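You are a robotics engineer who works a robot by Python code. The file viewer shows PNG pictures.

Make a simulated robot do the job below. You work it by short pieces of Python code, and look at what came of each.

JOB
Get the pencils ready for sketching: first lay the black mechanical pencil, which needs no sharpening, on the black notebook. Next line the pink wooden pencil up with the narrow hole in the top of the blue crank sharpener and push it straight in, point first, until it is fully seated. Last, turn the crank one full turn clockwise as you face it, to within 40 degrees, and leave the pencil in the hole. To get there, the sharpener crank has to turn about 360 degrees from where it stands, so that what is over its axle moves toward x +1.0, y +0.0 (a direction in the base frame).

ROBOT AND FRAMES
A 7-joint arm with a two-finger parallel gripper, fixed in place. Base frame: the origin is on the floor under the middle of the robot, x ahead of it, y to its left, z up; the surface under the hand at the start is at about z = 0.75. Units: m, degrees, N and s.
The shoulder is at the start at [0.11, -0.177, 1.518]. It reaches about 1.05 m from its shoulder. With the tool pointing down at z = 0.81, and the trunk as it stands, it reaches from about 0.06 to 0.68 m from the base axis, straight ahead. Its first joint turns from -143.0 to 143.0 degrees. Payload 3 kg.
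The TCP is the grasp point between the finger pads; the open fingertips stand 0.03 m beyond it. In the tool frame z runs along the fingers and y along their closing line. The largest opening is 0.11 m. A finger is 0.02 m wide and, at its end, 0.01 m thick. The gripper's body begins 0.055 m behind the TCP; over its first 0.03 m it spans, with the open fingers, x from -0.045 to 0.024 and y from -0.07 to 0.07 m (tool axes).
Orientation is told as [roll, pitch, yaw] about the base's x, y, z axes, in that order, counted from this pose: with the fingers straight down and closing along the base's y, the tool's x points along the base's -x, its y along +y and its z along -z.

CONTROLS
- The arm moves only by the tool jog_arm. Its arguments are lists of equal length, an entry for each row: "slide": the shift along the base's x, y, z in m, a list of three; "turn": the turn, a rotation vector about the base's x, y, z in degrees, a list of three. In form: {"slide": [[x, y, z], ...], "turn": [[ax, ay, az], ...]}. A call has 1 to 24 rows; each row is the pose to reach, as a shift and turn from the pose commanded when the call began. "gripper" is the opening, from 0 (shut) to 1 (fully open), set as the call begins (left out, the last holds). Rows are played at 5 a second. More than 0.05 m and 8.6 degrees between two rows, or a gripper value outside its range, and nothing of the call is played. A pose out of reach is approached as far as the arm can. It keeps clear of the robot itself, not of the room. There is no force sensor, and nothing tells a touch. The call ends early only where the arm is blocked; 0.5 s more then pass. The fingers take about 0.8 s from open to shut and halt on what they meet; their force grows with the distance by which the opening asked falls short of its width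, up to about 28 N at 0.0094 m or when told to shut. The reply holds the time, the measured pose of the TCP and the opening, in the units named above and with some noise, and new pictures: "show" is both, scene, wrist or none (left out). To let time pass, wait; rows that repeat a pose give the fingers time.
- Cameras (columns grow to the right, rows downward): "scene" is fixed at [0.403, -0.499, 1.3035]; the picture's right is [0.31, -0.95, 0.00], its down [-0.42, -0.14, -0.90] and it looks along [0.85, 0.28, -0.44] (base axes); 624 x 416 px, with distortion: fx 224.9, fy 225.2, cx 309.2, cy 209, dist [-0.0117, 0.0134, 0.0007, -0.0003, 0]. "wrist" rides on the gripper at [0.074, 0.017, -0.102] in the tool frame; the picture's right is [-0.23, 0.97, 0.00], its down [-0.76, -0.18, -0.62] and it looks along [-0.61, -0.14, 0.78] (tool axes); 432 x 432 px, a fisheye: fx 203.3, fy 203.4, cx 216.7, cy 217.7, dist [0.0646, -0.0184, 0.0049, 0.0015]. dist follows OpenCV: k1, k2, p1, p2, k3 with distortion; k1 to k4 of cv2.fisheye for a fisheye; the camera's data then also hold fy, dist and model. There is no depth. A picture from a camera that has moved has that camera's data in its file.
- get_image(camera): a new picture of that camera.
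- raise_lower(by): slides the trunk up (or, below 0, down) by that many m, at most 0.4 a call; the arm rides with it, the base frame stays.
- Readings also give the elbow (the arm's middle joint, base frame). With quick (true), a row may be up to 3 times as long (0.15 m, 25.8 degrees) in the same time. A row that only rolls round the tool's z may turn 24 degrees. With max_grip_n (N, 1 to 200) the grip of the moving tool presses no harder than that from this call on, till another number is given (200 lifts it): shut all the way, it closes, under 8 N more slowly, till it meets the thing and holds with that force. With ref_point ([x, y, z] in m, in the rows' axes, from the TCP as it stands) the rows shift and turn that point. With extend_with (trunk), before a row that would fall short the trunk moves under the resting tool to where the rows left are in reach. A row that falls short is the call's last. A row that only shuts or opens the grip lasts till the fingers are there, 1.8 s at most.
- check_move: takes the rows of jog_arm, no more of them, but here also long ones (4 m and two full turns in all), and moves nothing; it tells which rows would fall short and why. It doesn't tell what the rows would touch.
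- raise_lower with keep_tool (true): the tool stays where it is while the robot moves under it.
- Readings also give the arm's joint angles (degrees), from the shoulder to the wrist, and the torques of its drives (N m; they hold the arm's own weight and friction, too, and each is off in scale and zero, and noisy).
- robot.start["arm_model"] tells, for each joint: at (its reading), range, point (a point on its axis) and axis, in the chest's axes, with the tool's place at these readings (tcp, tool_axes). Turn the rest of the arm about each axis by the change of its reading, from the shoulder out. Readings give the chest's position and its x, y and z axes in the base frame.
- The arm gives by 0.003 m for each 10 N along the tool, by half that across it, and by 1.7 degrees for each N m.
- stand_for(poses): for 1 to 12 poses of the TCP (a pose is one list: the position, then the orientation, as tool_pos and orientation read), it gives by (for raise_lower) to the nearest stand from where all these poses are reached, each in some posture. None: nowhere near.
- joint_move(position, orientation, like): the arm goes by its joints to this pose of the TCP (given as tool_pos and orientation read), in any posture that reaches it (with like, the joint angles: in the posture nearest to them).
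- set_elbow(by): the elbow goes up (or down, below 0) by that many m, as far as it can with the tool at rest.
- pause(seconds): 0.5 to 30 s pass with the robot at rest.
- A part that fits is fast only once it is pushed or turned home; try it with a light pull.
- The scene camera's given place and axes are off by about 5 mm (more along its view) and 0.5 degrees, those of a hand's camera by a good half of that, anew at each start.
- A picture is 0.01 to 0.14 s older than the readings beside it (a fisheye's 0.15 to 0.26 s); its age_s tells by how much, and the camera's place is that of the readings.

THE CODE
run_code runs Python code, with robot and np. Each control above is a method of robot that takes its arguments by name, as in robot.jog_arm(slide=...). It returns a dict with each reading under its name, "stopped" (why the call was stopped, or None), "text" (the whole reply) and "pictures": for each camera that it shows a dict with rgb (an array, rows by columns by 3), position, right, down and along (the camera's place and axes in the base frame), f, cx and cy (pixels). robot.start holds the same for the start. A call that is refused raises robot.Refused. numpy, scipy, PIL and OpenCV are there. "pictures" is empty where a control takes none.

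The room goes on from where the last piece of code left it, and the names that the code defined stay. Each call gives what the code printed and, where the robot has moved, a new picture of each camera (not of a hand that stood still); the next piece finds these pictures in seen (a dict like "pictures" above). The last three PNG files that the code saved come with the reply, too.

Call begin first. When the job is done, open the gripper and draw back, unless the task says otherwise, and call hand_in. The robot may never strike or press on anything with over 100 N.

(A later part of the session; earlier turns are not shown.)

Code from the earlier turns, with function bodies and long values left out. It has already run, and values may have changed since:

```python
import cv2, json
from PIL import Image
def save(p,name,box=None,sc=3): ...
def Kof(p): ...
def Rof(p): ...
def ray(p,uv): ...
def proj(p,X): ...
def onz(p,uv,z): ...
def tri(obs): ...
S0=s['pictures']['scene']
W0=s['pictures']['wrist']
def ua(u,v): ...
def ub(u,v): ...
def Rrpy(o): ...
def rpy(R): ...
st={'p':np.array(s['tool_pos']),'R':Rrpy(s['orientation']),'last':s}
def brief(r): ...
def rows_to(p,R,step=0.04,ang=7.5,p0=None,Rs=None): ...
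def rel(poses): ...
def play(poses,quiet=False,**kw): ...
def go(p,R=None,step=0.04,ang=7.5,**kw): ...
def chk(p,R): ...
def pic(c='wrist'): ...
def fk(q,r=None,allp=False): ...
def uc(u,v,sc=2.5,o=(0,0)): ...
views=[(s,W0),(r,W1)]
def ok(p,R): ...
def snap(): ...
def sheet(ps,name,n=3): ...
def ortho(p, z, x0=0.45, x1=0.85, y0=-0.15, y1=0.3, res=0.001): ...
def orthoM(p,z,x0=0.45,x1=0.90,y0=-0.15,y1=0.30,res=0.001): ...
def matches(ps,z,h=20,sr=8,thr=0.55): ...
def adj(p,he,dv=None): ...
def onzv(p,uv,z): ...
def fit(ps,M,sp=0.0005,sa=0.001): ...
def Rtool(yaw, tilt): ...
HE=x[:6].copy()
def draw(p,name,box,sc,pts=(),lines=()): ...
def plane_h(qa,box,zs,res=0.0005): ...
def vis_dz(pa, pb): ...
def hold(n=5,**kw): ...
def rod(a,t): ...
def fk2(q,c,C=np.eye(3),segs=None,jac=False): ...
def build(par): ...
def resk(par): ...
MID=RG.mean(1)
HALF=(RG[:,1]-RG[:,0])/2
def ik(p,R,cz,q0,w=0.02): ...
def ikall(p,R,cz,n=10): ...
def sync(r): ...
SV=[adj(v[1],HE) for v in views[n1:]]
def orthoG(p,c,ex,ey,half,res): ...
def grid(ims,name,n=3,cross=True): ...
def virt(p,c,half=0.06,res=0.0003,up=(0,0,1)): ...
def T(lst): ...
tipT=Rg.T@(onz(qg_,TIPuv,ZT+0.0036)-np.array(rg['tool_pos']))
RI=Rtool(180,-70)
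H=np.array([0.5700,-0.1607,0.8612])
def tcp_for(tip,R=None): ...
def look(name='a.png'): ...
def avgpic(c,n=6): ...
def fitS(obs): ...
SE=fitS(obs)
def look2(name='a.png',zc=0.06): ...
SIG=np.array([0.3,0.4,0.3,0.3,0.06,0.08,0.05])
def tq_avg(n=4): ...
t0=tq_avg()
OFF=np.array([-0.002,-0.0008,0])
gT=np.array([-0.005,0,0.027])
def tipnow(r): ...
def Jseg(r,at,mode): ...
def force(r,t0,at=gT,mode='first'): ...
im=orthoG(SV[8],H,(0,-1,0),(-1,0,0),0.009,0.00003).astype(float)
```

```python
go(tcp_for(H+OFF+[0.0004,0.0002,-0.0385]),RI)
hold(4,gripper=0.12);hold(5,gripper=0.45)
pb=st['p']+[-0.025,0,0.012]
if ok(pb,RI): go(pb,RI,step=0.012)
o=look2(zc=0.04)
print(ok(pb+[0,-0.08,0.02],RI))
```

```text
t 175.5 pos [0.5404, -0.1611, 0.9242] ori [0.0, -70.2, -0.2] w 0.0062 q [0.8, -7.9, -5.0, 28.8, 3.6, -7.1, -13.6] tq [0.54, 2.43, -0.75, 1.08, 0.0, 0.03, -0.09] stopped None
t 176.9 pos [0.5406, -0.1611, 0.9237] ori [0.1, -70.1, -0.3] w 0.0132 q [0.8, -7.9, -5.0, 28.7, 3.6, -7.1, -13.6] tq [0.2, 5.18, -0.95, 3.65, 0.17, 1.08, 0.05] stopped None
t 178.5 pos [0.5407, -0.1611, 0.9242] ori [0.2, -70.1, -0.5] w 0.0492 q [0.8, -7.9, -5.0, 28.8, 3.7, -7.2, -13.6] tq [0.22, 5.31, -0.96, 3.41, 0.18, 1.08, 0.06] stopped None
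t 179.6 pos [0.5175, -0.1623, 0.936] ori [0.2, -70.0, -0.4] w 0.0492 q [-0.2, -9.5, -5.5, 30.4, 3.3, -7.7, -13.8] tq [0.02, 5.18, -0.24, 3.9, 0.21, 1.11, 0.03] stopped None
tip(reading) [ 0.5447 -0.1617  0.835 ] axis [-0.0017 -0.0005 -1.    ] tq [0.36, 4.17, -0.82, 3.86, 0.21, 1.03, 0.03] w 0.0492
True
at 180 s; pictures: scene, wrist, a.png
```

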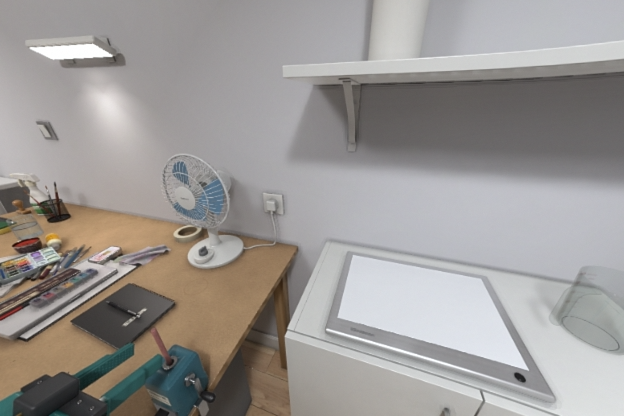

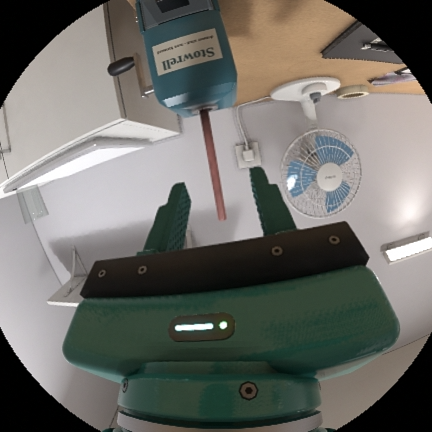

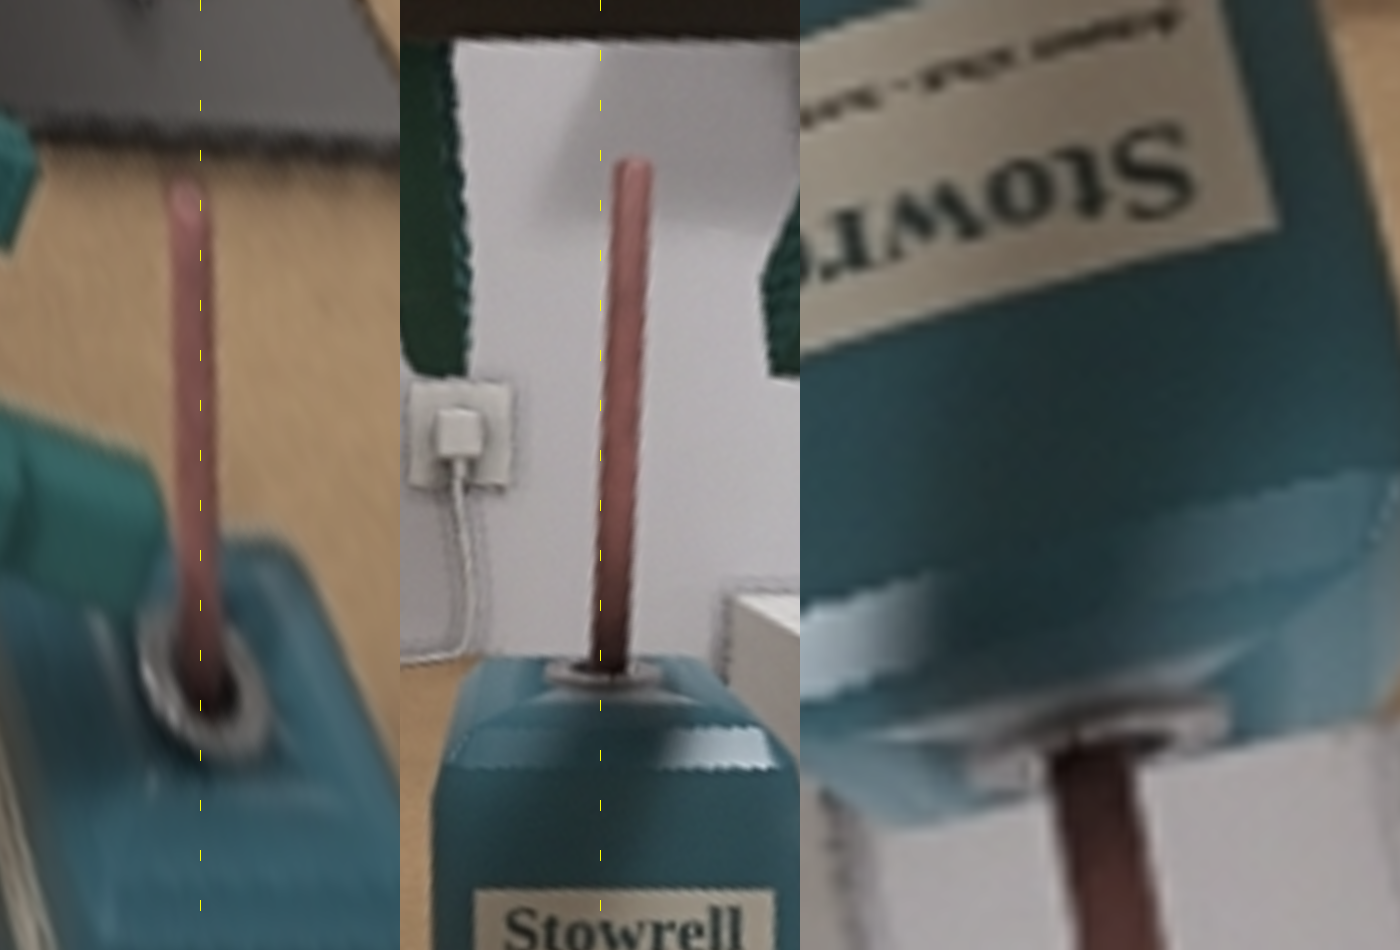

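```python
print('cabinet corner',tri([(adj(S0,SE),(286,335)),(adj(W0,HE),(141,125))]))
AXL=np.array([0.570,-0.234,0.828]);RC=0.035
def Rk(b,phi):
    w=np.array([np.sin(np.radians(phi)),0,-np.cos(np.radians(phi))]);y=np.array([0,1.,0]);b=np.radians(b)
    z=np.cos(b)*y+np.sin(b)*w; x=-np.sin(b)*y+np.cos(b)*w
    return np.array([x,np.cross(z,x),z]).T
print(np.allclose(Rk(45,0),Rtool(270,-45)))
def knob(th): # th: degrees turned from the start (knob at the bottom); bottom moves toward -x
    t=np.radians(th);return AXL+RC*np.array([-np.sin(t),0,-np.cos(t)])
for b in (35,50):
  for phi in (0,30,55,90):
    for cz in (1.2,1.3,1.4,1.49):
        R=Rk(b,phi);q=np.array([65,8,-20,15,0,-33,-115.]);m=0;em=0
        for th in (0,90,180,270):
            q,e=ik(knob(th)-0.02*R[:,2],R,cz,q);m=max(m,np.abs((q-MID)/HALF)[:6].max());em=max(em,e)
        if em<0.01: print(b,phi,cz,np.round(q),round(m,2))
```

```text
cabinet corner (array([ 0.727 , -0.3246,  0.7919]), [array([-0.6,  0.6]), array([-0.3,  0.8])])
True
35 0 1.3 [  73.   27.  -27.   -7.   44.  -27. -124.] 1.0
35 0 1.4 [  51.   22.  -12.   -4.   38.  -28. -132.] 0.73
35 30 1.4 [  10.    9.   17.   12.   88.  -32. -140.] 0.85
35 55 1.2 [  23.    7.   19.   23.  108.  -30. -128.] 0.78
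35 55 1.3 [  19.    6.   17.   18.  103.  -30. -146.] 0.77
35 55 1.4 [  18.    7.   13.   12.   94.  -30. -166.] 0.78
50 0 1.49 [  43.   20.   -9.   -3.   28.  -24. -129.] 0.66
50 30 1.2 [ 19.   8.  24.  26.  97. -32. -91.] 0.84
50 30 1.3 [  14.    6.   22.   23.   89.  -30. -105.] 0.79
50 30 1.4 [   9.    5.   19.   19.   84.  -28. -121.] 0.75
50 30 1.49 [   7.    7.   15.   13.   78.  -26. -139.] 0.67
50 55 1.2 [  28.    4.   20.   28.   96.  -26. -113.] 0.8
50 55 1.3 [  22.    2.   17.   24.   92.  -24. -131.] 0.66
50 55 1.4 [  19.    3.   13.   19.   90.  -24. -150.] 0.63
50 90 1.2 [  34.    1.    8.   25.  102.  -24. -164.] 0.68
at 180 s; pictures: none, as the robot has not moved
```

```python
RK=Rk(48,25);print(rpy(RK))
go(st['p']+[-0.012,0,0.004],RI)
go([0.51,-0.27,0.94],RI,step=0.03,gripper=0.3)
TK=lambda th: knob(th)-0.019*RK[:,2]
pre=TK(0)-0.07*RK[:,2];print(pre)
mid=np.array([0.535,-0.31,0.90])
if ok(mid,RK):
    go(mid,RK,step=0.03)
    print(robot.check_move(**rel([(pre,RK)]+[(TK(t),RK) for t in range(0,361,20)]))['text'])
p=snap()
```

```text
[-32.1074 -37.3324 110.8332]
t 181.2 pos [0.5041, -0.1613, 0.9391] ori [0.2, -70.0, -0.4] w 0.0492 q [-3.4, -10.1, -3.3, 30.9, -5.3, -7.6, -0.4] tq [-0.22, 4.04, -0.14, 3.99, -0.02, 0.92, -0.05] stopped None
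t 182.3 pos [0.5104, -0.2694, 0.9404] ori [0.5, -69.9, -0.6] w 0.0333 q [11.9, -9.1, 17.5, 29.7, 18.1, -5.9, 13.5] tq [0.44, 5.34, 3.36, 3.02, -0.07, 1.39, -0.06] stopped None
[ 0.542  -0.2936  0.8529]
t 185.7 pos [0.5352, -0.3103, 0.901] ori [-32.2, -37.7, 111.0] w 0.0333 q [-4.4, 2.7, 31.0, 14.0, -69.8, 28.4, 48.6] tq [-0.39, 9.62, 10.19, 1.41, 1.53, 0.2, 0.05] stopped None
every row is in reach
at 186 s; pictures: scene, wrist
```

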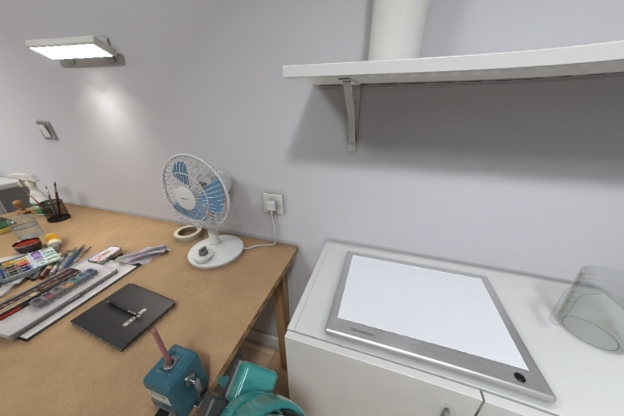

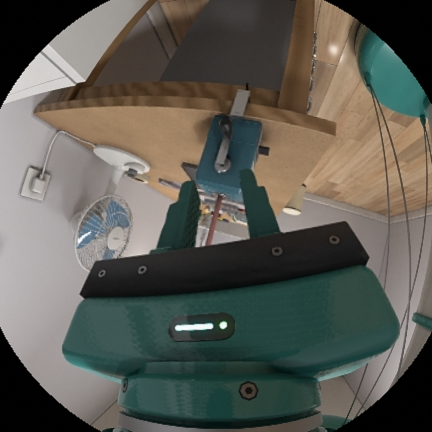

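```python
go(pre,RK,step=0.02);p1=snap()
go(TK(0)-0.035*RK[:,2],RK,step=0.015);p2=snap()
def circ(c,r_,n=40): return np.array([np.array(c)+r_*np.array([np.cos(t),0,np.sin(t)]) for t in np.linspace(0,2*np.pi,n)])
def crankview(p,y,half=0.055,res=0.0002,th=None):
    im=orthoG(adj(p,HE),(AXL[0],y,AXL[2]),(1,0,0),(0,0,-1),half,res).copy();h=im.shape[0]//2
    cv2.circle(im,(h,h),int(RC/res),(255,255,0),1,cv2.LINE_AA);cv2.drawMarker(im,(h,h),(255,0,0),cv2.MARKER_CROSS,16,1)
    return im
grid([crankview(p,y) for p in (p1,p2) for y in (-0.1983,-0.2135,-0.240)],'a.png',3,False)
print(adj(p1,HE)['position'],adj(p2,HE)['position'])
```

```text
t 187.8 pos [0.5403, -0.2926, 0.8527] ori [-32.1, -37.4, 110.9] w 0.0333 q [-8.8, 3.2, 28.1, 11.7, -74.1, 27.2, 42.8] tq [0.42, 9.38, 10.17, 2.02, 1.43, 0.21, 0.05] stopped None
t 189.3 pos [0.5525, -0.2703, 0.8287] ori [-32.3, -37.3, 111.1] w 0.0333 q [-11.7, 3.8, 26.1, 10.6, -76.5, 26.2, 40.9] tq [-0.15, 9.32, 10.45, 1.55, 1.32, 0.16, 0.04] stopped None
[ 0.5135 -0.4246  0.8745] [ 0.5241 -0.4008  0.8508]
at 190 s; pictures: scene, wrist, a.png
```

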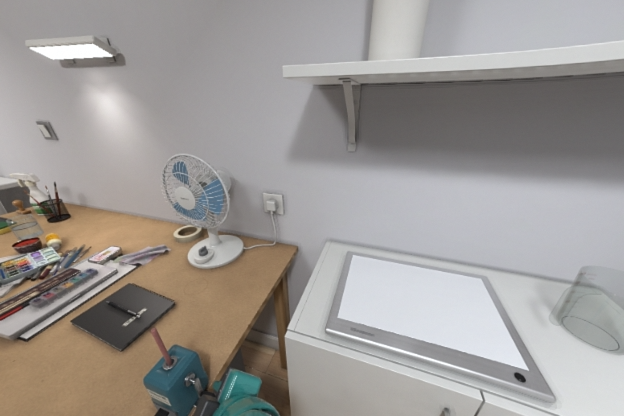

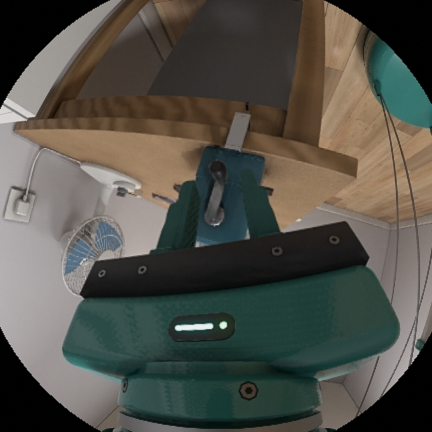

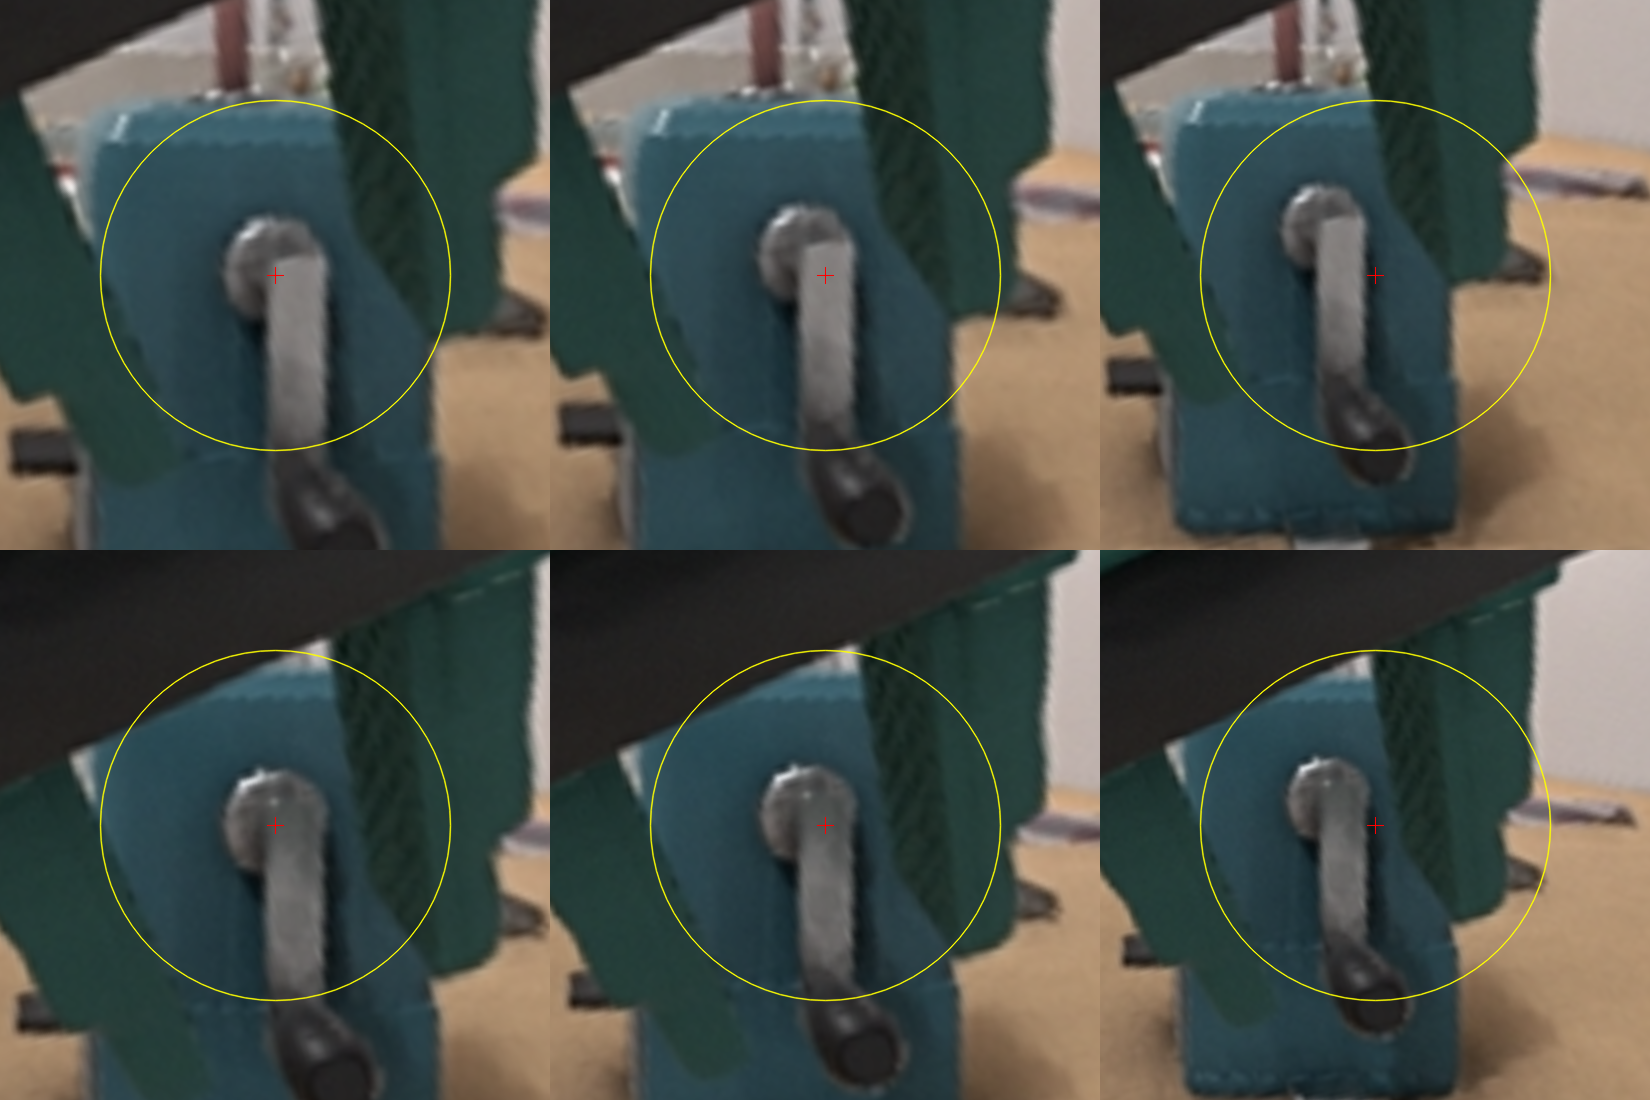

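```python
AXL=np.array([0.570,-0.234,0.829]);RC=0.036
go(TK(0),RK,step=0.008);p3=snap()
tk0=tq_avg(3);print(tk0)
hold(8,gripper=0.0,max_grip_n=12);p4=snap()
kT=np.array([0,0,0.019])
print(force(views[-1][0],tk0,kT))
Image.fromarray(np.hstack([draw(w,None,(160,130,280,260),6) for w in (p3,p4)])).save('a.png')
```

```text
t 191.1 pos [0.5639, -0.2468, 0.8052] ori [-32.3, -37.4, 111.0] w 0.0333 q [-14.4, 4.8, 24.1, 9.0, -79.3, 25.3, 37.7] tq [0.01, 9.54, 9.84, 1.3, 1.35, 0.39, 0.03] stopped None
[0.2433 9.63   9.52   1.8833 1.29   0.2633 0.02  ]
t 196.2 pos [0.5639, -0.247, 0.8055] ori [-31.8, -37.6, 110.7] w 0.0139 q [-14.6, 4.8, 24.1, 9.0, -79.4, 25.4, 37.9] tq [0.51, 6.16, 9.65, 0.63, 0.99, 0.8, -0.13] stopped None
[ 4.7391  0.8021 -2.3343]
at 197 s; pictures: scene, wrist, a.png
```

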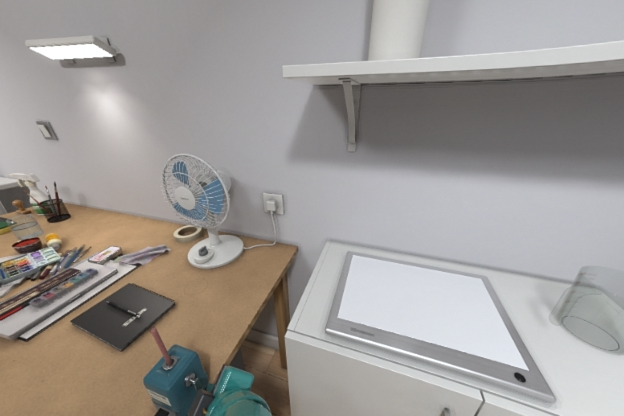

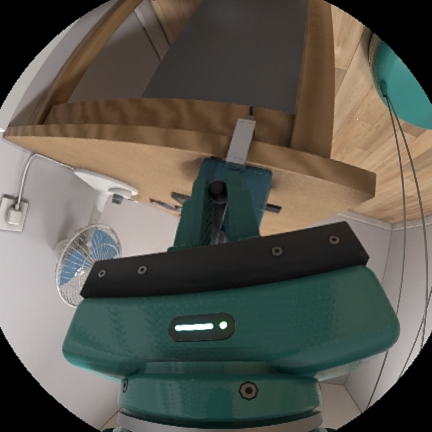

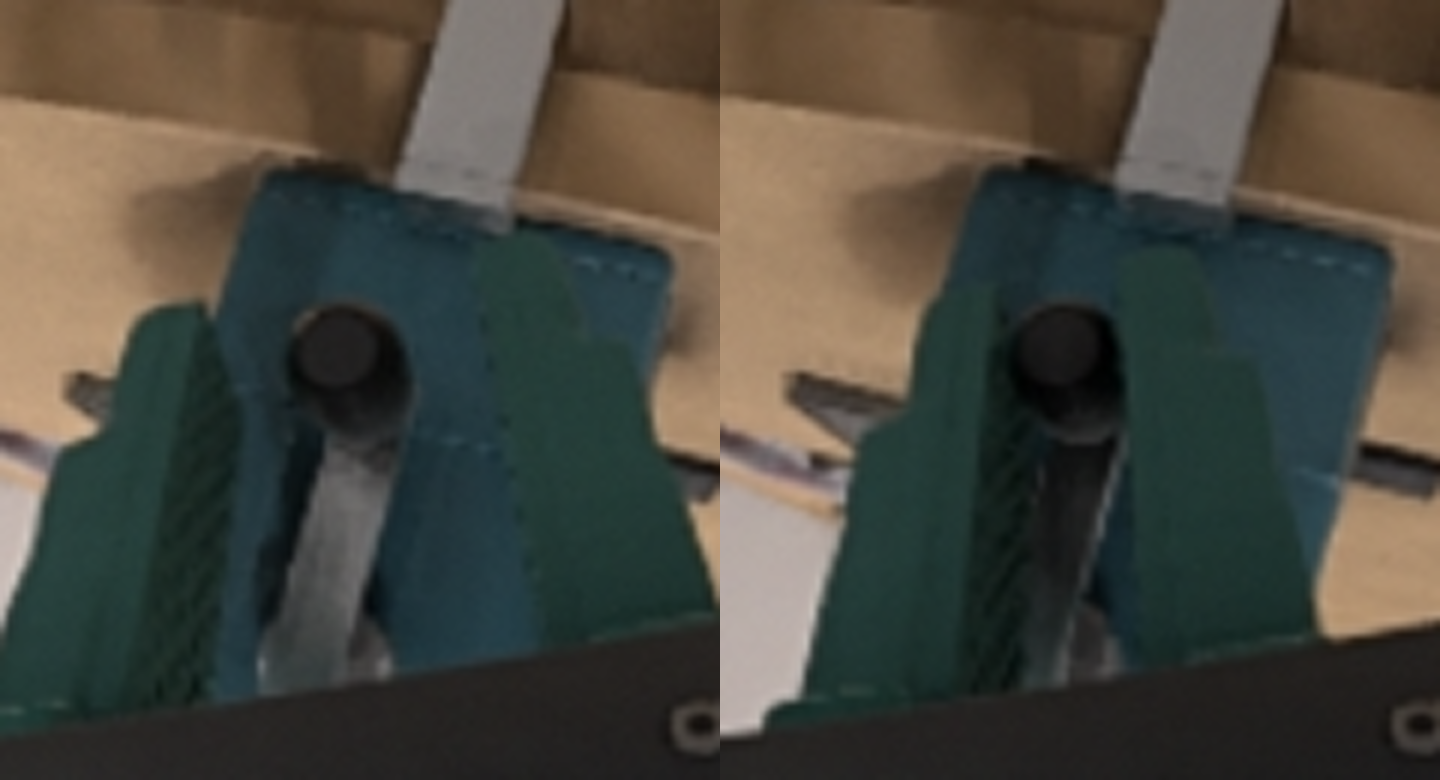

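```python
TH=0;cp=[p4]
def turn(to,stp=5):
    global TH
    n=int(np.ceil(abs(to-TH)/stp))
    r=play([(TK(t),RK) for t in np.linspace(TH,to,n+1)[1:]],quiet=True);TH=to
    p=snap();r=views[-1][0];cp.append(p)
    F=force(r,tk0,kT);t=np.radians(to);rad=np.array([-np.sin(t),0,-np.cos(t)]);tan=np.array([-np.cos(t),0,np.sin(t)])
    print(to,'err',np.round((np.array(r['tool_pos'])-TK(to))*1000,1),r['orientation'],'w',r['grip_width'],'F tan/rad/y',np.round([F@tan,F@rad,F[1]],1),r['joint angles'])
    return F
for a in (15,30,45):
    F=turn(a)
    if np.linalg.norm(F)>20: break
Image.fromarray(np.hstack([draw(w,None,(170,140,270,250),4) for w in cp[-4:]])).save('a.png')
```

```text
15 err [ 1.7 -0.5 -0. ] [-31.8, -37.4, 110.7] w 0.0141 F tan/rad/y [-7.3  3.1 -0.9] [-14.1, 4.0, 24.4, 9.9, -78.2, 25.1, 39.5]
30 err [ 1.6  0.4 -0.2] [-31.9, -37.6, 110.7] w 0.0134 F tan/rad/y [-5.3 -1.2  2.1] [-13.3, 3.1, 24.8, 10.9, -76.8, 24.9, 41.1]
45 err [ 0.1 -0.2 -0.6] [-31.8, -37.5, 110.6] w 0.0138 F tan/rad/y [-11.9  -5.5  -4.3] [-12.5, 2.3, 25.3, 12.0, -75.6, 24.6, 43.6]
at 201 s; pictures: scene, wrist, a.png
```

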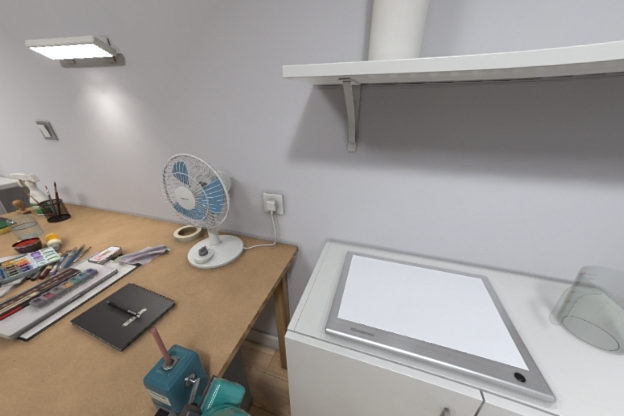

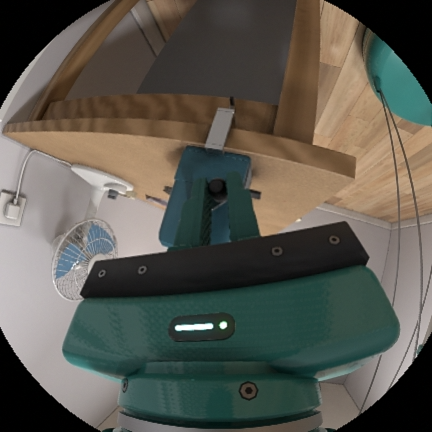

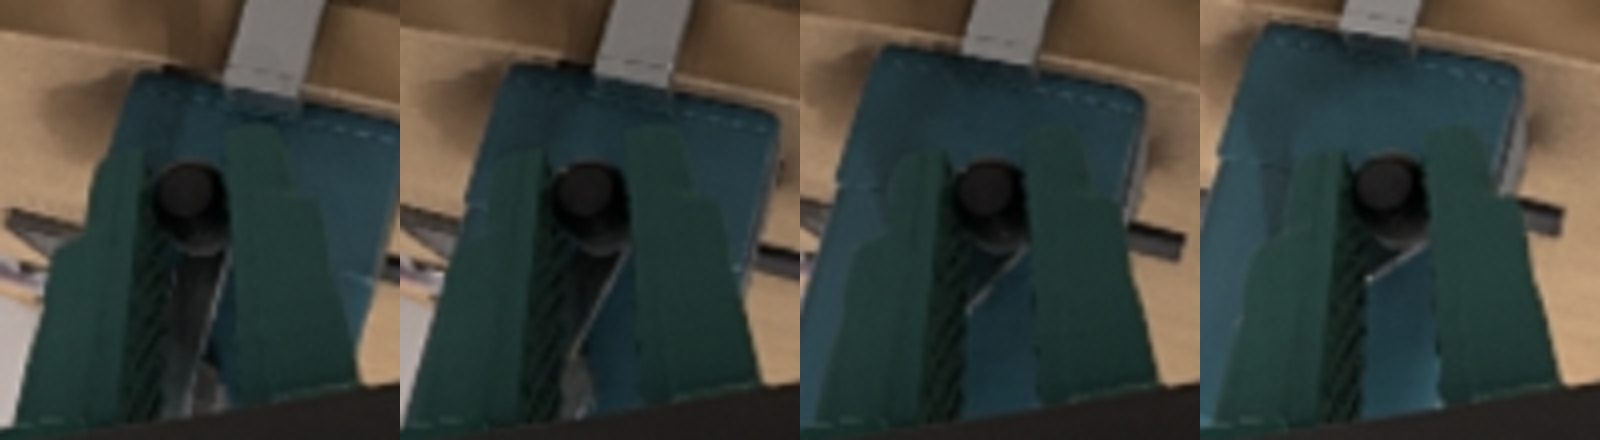

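```python
def kpos(p):
    g=lambda w:cv2.resize(cv2.cvtColor(w['rgb'],cv2.COLOR_RGB2GRAY),None,fx=4,fy=4,interpolation=cv2.INTER_CUBIC).astype(np.float32)
    T_=g(p4)[179*4:197*4,209*4:224*4];I=g(p)[160*4:220*4,200*4:234*4]
    c=cv2.matchTemplate(I,T_,cv2.TM_CCOEFF_NORMED);k=np.unravel_index(c.argmax(),c.shape)
    return (k[1]/4+200-209,k[0]/4+160-179,round(float(c.max()),2))
print([kpos(w) for w in cp])
for a in (60,75,90):
    F=turn(a);k=kpos(cp[-1]);print(k)
    if np.linalg.norm(F)>20 or abs(k[1])>5: break
Image.fromarray(np.hstack([draw(w,None,(170,140,270,250),4) for w in cp[-4:]])).save('a.png')
```

```text
[(np.float64(0.0), np.float64(0.0), 1.0), (np.float64(0.0), np.float64(-0.25), 0.97), (np.float64(0.0), np.float64(-0.75), 0.96), (np.float64(-0.5), np.float64(-2.0), 0.98)]
60 err [ 1.2 -1.  -1.7] [-31.8, -37.5, 110.6] w 0.0138 F tan/rad/y [-6.3 -5.1 -3.7] [-11.8, 1.6, 26.0, 13.0, -74.4, 24.5, 45.6]
(np.float64(-0.25), np.float64(-3.75), 0.94)
75 err [-1.9 -0.2 -1.8] [-31.5, -37.6, 110.5] w 0.0136 F tan/rad/y [ 2.9 10.  -0.9] [-11.2, 1.1, 26.8, 13.8, -73.3, 24.4, 47.7]
(np.float64(-0.25), np.float64(-5.75), 0.89)
at 204 s; pictures: scene, wrist, a.png
```

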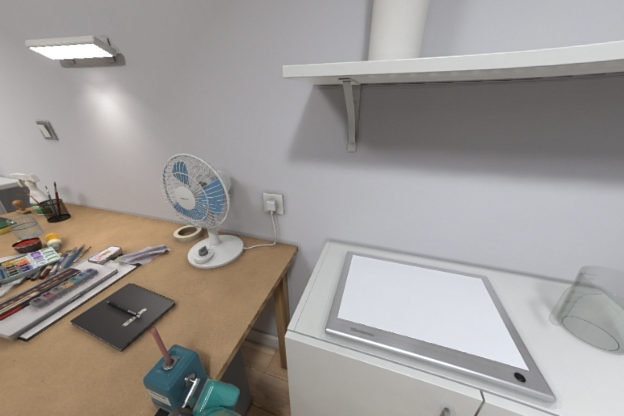

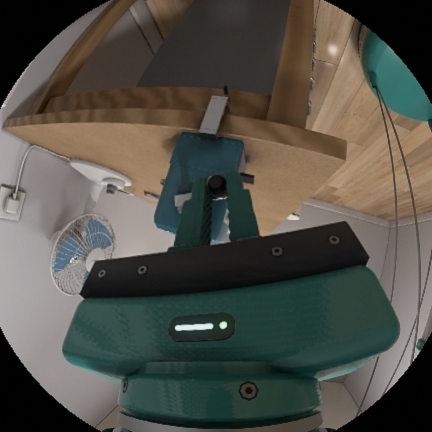

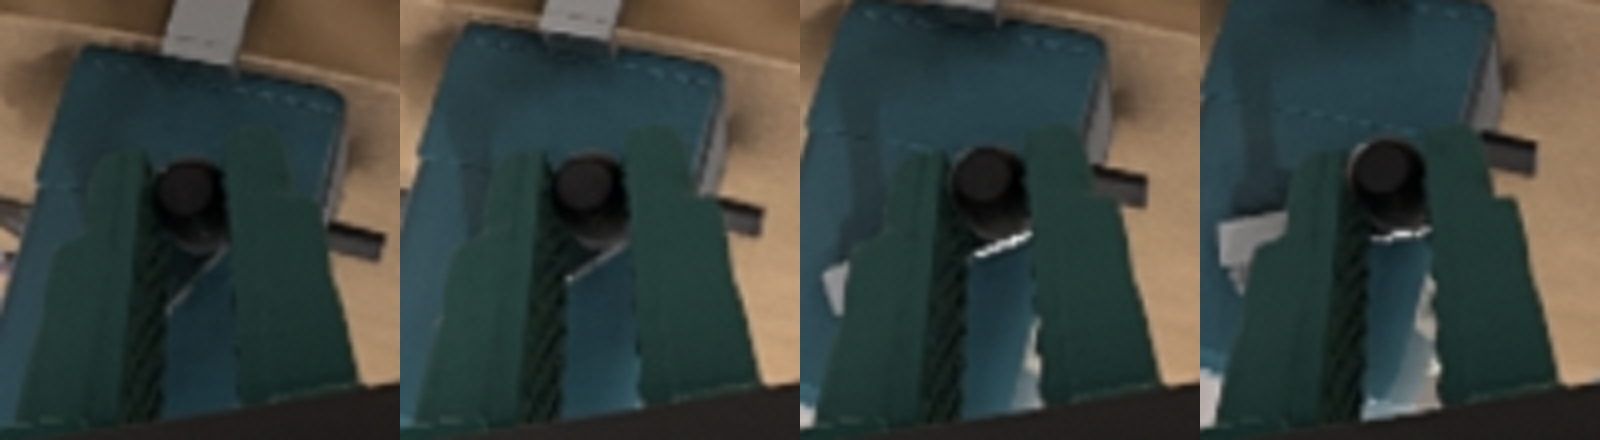

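```python
def crank_angle(p,near):
    k=kpos(p);uv=(216.3+k[0],187.6+k[1]);q=adj(p,HE);d=ray(q,uv);X=q['position']+d*(-0.243-q['position'][1])/d[1]
    a=np.degrees(np.arctan2(-(X[0]-AXL[0]),-(X[2]-AXL[2])));a+=360*round((near-a)/360)
    return round(float(a),1),round(float(np.hypot(X[0]-AXL[0],X[2]-AXL[2])),4),[float(v) for v in k]
print([crank_angle(w,40) for w in cp])
def regrip():
    global TH
    hold(4,gripper=0.21,quiet=True);p=snap();a=crank_angle(p,TH);print('open',a)
    TH=a[0];go(TK(TH),RK,step=0.003,quiet=True)
    hold(5,gripper=0.0,max_grip_n=10,quiet=True);p=snap();cp.append(p);r=views[-1][0];print('regripped',crank_angle(p,TH),r['grip_width'],np.round(force(r,tk0,kT),1))
regrip()
for i in range(3):
    F=turn(TH+15);a=crank_angle(cp[-1],TH);print(a)
    if np.linalg.norm(F)>20 or abs(a[2][1])>6: break
Image.fromarray(np.hstack([draw(w,None,(170,140,270,250),4) for w in cp[-4:]])).save('a.png')
```

```text
[(-2.1, 0.0366, [0.0, 0.0, 1.0]), (13.3, 0.0371, [0.0, -0.25, 0.97]), (26.7, 0.0367, [0.0, -0.75, 0.96]), (40.0, 0.0369, [-0.5, -2.0, 0.98]), (53.3, 0.037, [-0.25, -3.75, 0.94]), (66.1, 0.0368, [-0.25, -5.75, 0.89])]
open (64.2, 0.0353, [1.25, -7.5, 0.9])
regripped (64.5, 0.0363, [0.25, 1.5, 0.94]) 0.0138 [-6.6 -0.1  1.6]
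79.2 err [-0.5 -0.9  0.1] [-31.8, -37.5, 110.6] w 0.0143 F tan/rad/y [-0.6  1.7 -4.6] [-8.4, 1.2, 26.3, 14.7, -75.5, 24.6, 49.3]
(76.4, 0.0362, [0.25, -0.25, 0.95])
94.2 err [-2.   0.8  0.6] [-31.7, -37.5, 110.8] w 0.0139 F tan/rad/y [ 2.7  9.6 -5.6] [-7.8, 0.9, 27.0, 15.4, -74.4, 24.7, 51.1]
(93.1, 0.0362, [-0.25, -2.5, 0.95])
109.2 err [-1.5 -0.3  0.8] [-31.5, -37.3, 110.7] w 0.0138 F tan/rad/y [-1.6 21.6 -3.1] [-7.5, 0.8, 27.7, 15.8, -73.8, 24.8, 52.8]
(103.8, 0.0365, [-0.5, -4.25, 0.92])
at 214 s; pictures: scene, wrist, a.png
```

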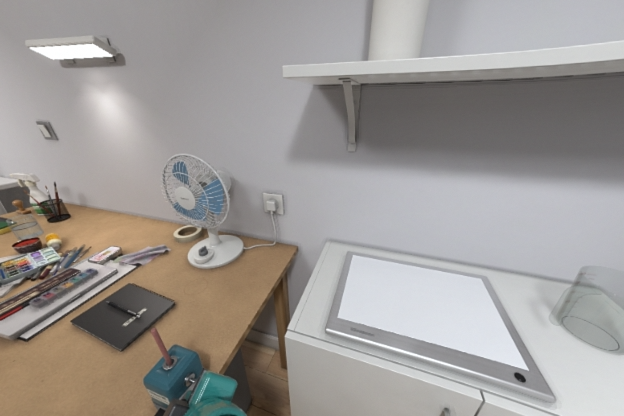

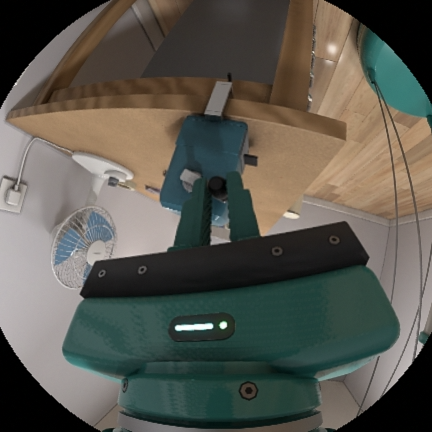

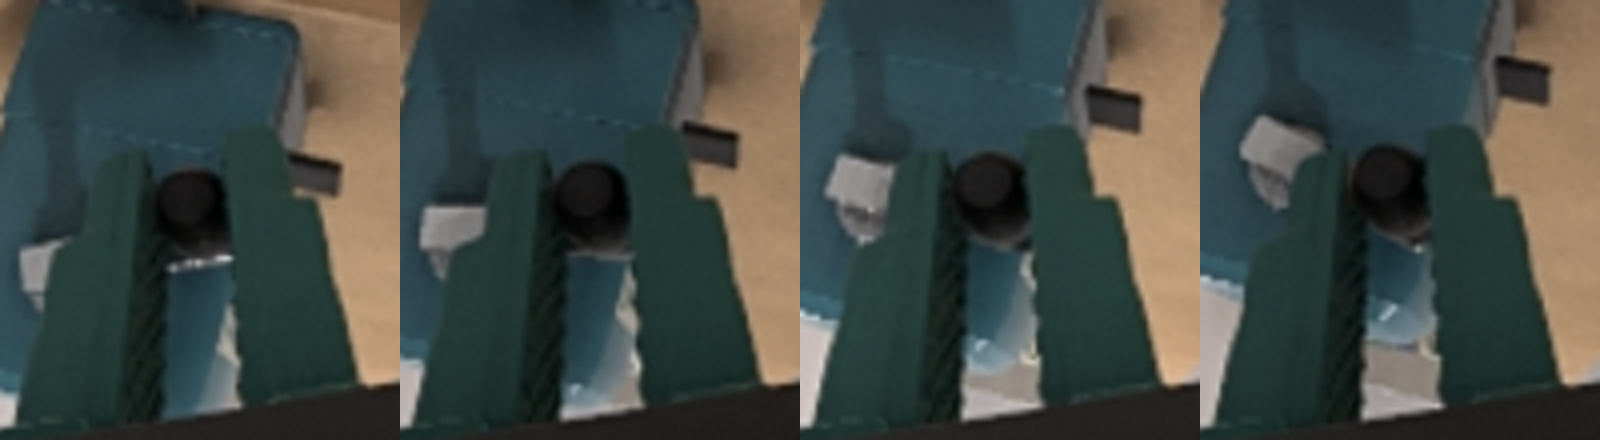

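```python
wv=np.array([np.sin(np.radians(25)),0,-np.cos(np.radians(25))]);CR=0.0
def regrip(n=7):
    global TH,CR
    hold(4,gripper=0.21,quiet=True);p=snap();a=crank_angle(p,TH);print('open',a)
    TH=a[0];go(TK(TH),RK,step=0.003,quiet=True)
    hold(5,gripper=0.0,max_grip_n=n,quiet=True);p=snap();cp.append(p);r=views[-1][0];a=crank_angle(p,TH)
    CR=-a[2][1]*0.00072
    print('regripped',a,r['grip_width'],np.round(force(r,tk0,kT),1))
def step(d=12):
    global TH,CR
    r=play([(TK(t)-CR*wv,RK) for t in np.linspace(TH,TH+d,4)[1:]],quiet=True);TH+=d
    p=snap();r=views[-1][0];cp.append(p);a=crank_angle(p,TH)
    F=force(r,tk0,kT);t=np.radians(TH);rad=np.array([-np.sin(t),0,-np.cos(t)]);tan=np.array([-np.cos(t),0,np.sin(t)])
    print(round(TH,1),'meas',a,'w',r['grip_width'],'F tan/rad/y',np.round([F@tan,F@rad,F[1]],1),r['joint angles'])
    CR=-a[2][1]*0.00072;TH=a[0]
    return F,a
def run(to):
    while TH<to-3:
        F,a=step(min(12,to-TH))
        if a[2][2]<0.75 or np.linalg.norm(F)>25: print('check');return
        if abs(a[2][1])>4.5 or np.linalg.norm(F)>14: regrip()
regrip();run(180)
Image.fromarray(np.hstack([draw(w,None,(170,130,270,250),4) for w in cp[-7::2]])).save('a.png')
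```

```text
open (103.6, 0.0364, [3.0, -3.75, 0.86])
regripped (105.7, 0.0345, [-0.25, -0.25, 0.95]) 0.0141 [-2.   4.4 -0.6]
115.6 meas (113.1, 0.0365, [0.0, -1.25, 0.93]) w 0.0144 F tan/rad/y [-4.7 12.1  4.9] [-7.6, 0.8, 27.8, 15.8, -73.5, 24.7, 53.2]
125.1 meas (123.2, 0.036, [0.0, -2.5, 0.87]) w 0.0144 F tan/rad/y [-3.2  5.8 -0.2] [-7.4, 0.8, 28.2, 16.1, -73.1, 24.7, 54.3]
135.2 meas (134.3, 0.0351, [-0.25, -3.5, 0.84]) w 0.0137 F tan/rad/y [-3.8  7.   1.7] [-7.5, 1.0, 28.5, 16.2, -72.9, 24.9, 54.9]
146.3 meas (142.7, 0.0349, [0.25, -5.0, 0.83]) w 0.0141 F tan/rad/y [-8.4  7.8  1.7] [-7.8, 1.2, 28.7, 16.1, -72.9, 25.0, 55.5]
open (143.8, 0.035, [1.25, -5.0, 0.81])
regripped (141.6, 0.0349, [-0.25, -1.0, 0.91]) 0.0138 [ 0.3  0.1 -0.2]
155.8 meas (154.4, 0.0356, [-0.5, -2.25, 0.93]) w 0.0143 F tan/rad/y [-8.3  4.9  3.1] [-8.3, 1.6, 28.6, 15.7, -73.1, 25.3, 54.9]
166.4 meas (167.0, 0.0354, [-0.75, -2.75, 0.93]) w 0.0139 F tan/rad/y [-4.6  0.1  5. ] [-8.9, 2.0, 28.6, 15.4, -73.4, 25.4, 54.8]
179.0 meas (176.4, 0.0341, [-0.5, -2.5, 0.92]) w 0.0138 F tan/rad/y [-9.5  3.4  3.1] [-9.7, 2.4, 28.5, 14.9, -73.9, 25.7, 54.7]
180.0 meas (177.6, 0.0353, [-0.5, -2.5, 0.92]) w 0.0139 F tan/rad/y [-8.2  2.5  4.5] [-9.8, 2.5, 28.4, 14.8, -74.0, 25.7, 54.5]
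at 236 s; pictures: scene, wrist, a.png
```

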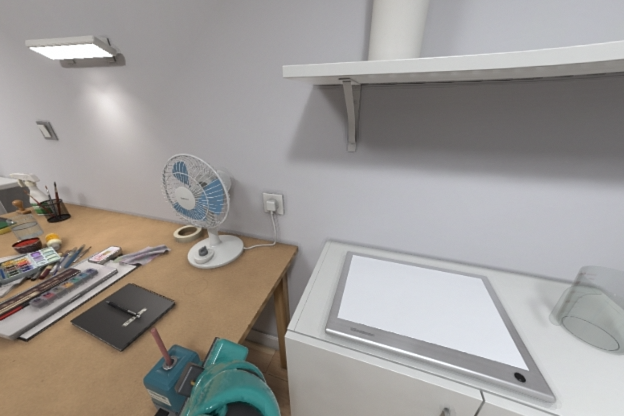

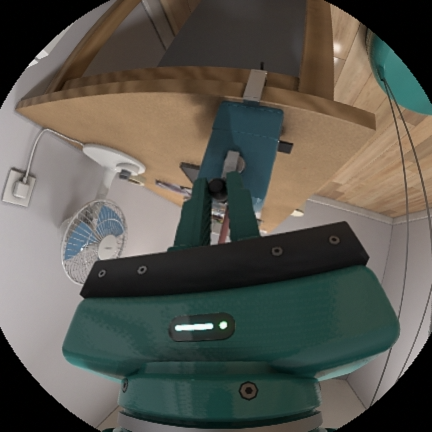

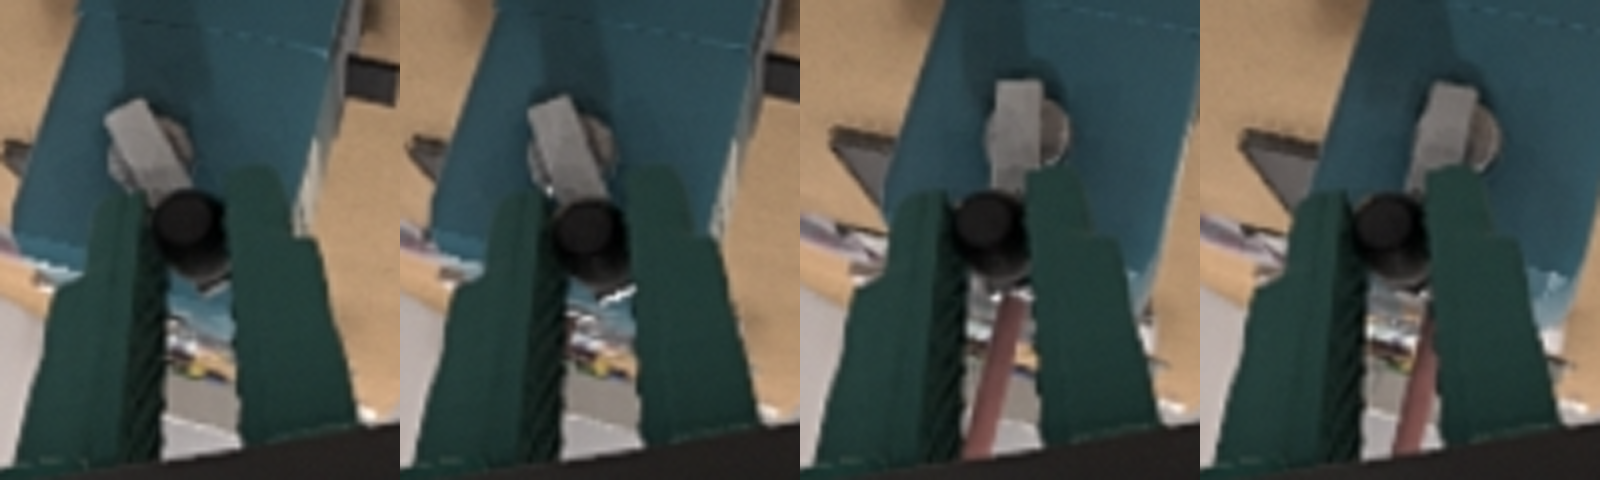

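```python
run(270)
Image.fromarray(np.hstack([draw(w,None,(170,130,270,250),4) for w in cp[-7::2]])).save('a.png')
```

```text
189.6 meas (186.0, 0.0349, [0.0, -1.25, 0.93]) w 0.0142 F tan/rad/y [-8.2 -0.7  4.6] [-10.4, 2.9, 28.3, 14.4, -74.6, 25.8, 53.9]
198.0 meas (198.7, 0.0352, [0.25, -0.75, 0.9]) w 0.0142 F tan/rad/y [-7.1 -2.7  2.6] [-11.2, 3.3, 28.0, 13.8, -75.4, 25.9, 53.0]
210.7 meas (210.6, 0.0355, [0.25, -1.5, 0.83]) w 0.0137 F tan/rad/y [-10.3  -3.6   3.6] [-12.2, 3.9, 27.6, 13.0, -76.4, 26.2, 51.6]
222.6 meas (222.7, 0.0359, [0.25, 0.0, 0.86]) w 0.0144 F tan/rad/y [-8.  -5.1  3.6] [-13.0, 4.5, 27.2, 12.2, -77.4, 26.3, 50.1]
234.7 meas (234.9, 0.0352, [0.5, 0.0, 0.87]) w 0.0143 F tan/rad/y [-10.  -10.8   5.9] [-13.8, 5.1, 26.7, 11.3, -78.6, 26.4, 48.0]
open (234.5, 0.0353, [1.25, -0.5, 0.82])
regripped (237.9, 0.035, [0.5, -0.5, 0.86]) 0.0142 [-7.6  0.4  0.6]
246.5 meas (248.9, 0.0364, [-0.25, -1.25, 0.88]) w 0.0137 F tan/rad/y [-10.7 -13.   -0.6] [-14.6, 5.6, 26.4, 10.6, -79.7, 26.5, 46.6]
open (247.5, 0.0355, [1.75, -1.5, 0.82])
regripped (246.9, 0.036, [-0.25, 0.0, 0.87]) 0.0137 [-9.6  0.2  2.5]
259.5 meas (259.4, 0.0369, [0.0, 1.5, 0.85]) w 0.0142 F tan/rad/y [-3.1 -4.6 -1.8] [-15.0, 6.1, 25.8, 9.6, -80.7, 26.5, 44.0]
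270.0 meas (269.6, 0.0369, [0.5, 2.75, 0.85]) w 0.0144 F tan/rad/y [-4.5 -7.   0.1] [-15.3, 6.7, 25.3, 8.7, -81.8, 26.5, 41.5]
at 257 s; pictures: scene, wrist, a.png
```

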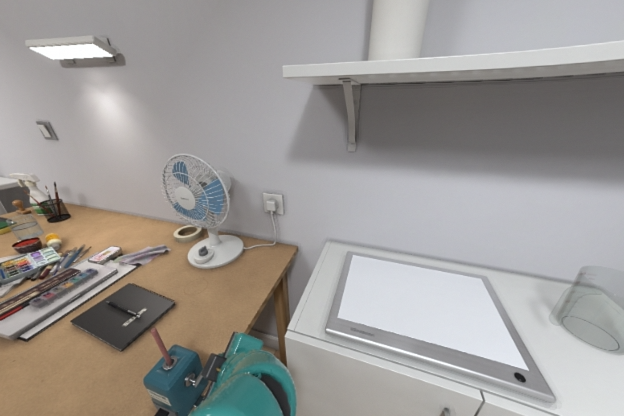

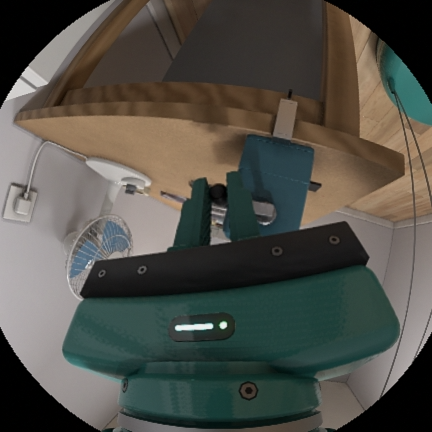

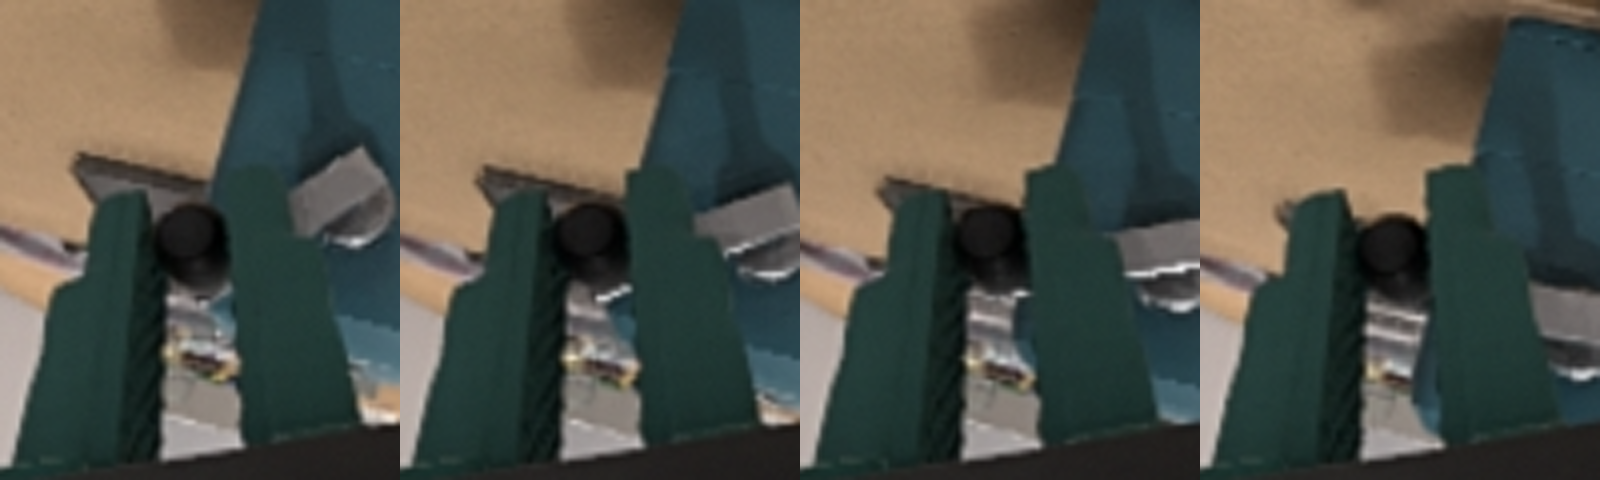

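```python
run(362)
Image.fromarray(np.hstack([draw(w,None,(170,130,270,250),4) for w in cp[-7::2]])).save('a.png')
```

```text
281.6 meas (281.2, 0.0361, [0.5, 4.5, 0.84]) w 0.0135 F tan/rad/y [-2.9 -6.6 -3. ] [-15.5, 7.1, 24.8, 8.0, -82.8, 26.4, 39.4]
293.2 meas (292.0, 0.0374, [0.5, 6.0, 0.84]) w 0.0139 F tan/rad/y [-1.7  4.3 -4.5] [-15.4, 7.4, 24.4, 7.4, -83.3, 26.4, 37.6]
open (290.9, 0.0364, [0.0, 6.25, 0.83])
regripped (290.3, 0.0368, [0.0, 1.0, 0.83]) 0.014 [-8.3  0.9  4. ]
302.9 meas (300.6, 0.0362, [0.25, 2.5, 0.83]) w 0.0144 F tan/rad/y [-1.2  2.1  3. ] [-15.5, 7.2, 24.3, 7.4, -83.1, 26.3, 37.4]
312.6 meas (312.7, 0.0375, [0.5, 3.0, 0.84]) w 0.014 F tan/rad/y [-2.5 12.6 -1.7] [-15.4, 7.0, 24.1, 7.4, -83.0, 26.1, 36.9]
324.7 meas (322.6, 0.0377, [0.0, 2.75, 0.76]) w 0.0139 F tan/rad/y [-5.5 12.  -2. ] [-15.1, 6.7, 23.9, 7.5, -82.7, 25.9, 36.5]
334.6 meas (336.7, 0.0371, [2.0, 3.25, 0.71]) w 0.0145 F tan/rad/y [-0.7  3.4 -0.8] [-14.9, 6.4, 23.8, 7.7, -82.3, 25.8, 36.4]
check
at 270 s; pictures: scene, wrist, a.png
```

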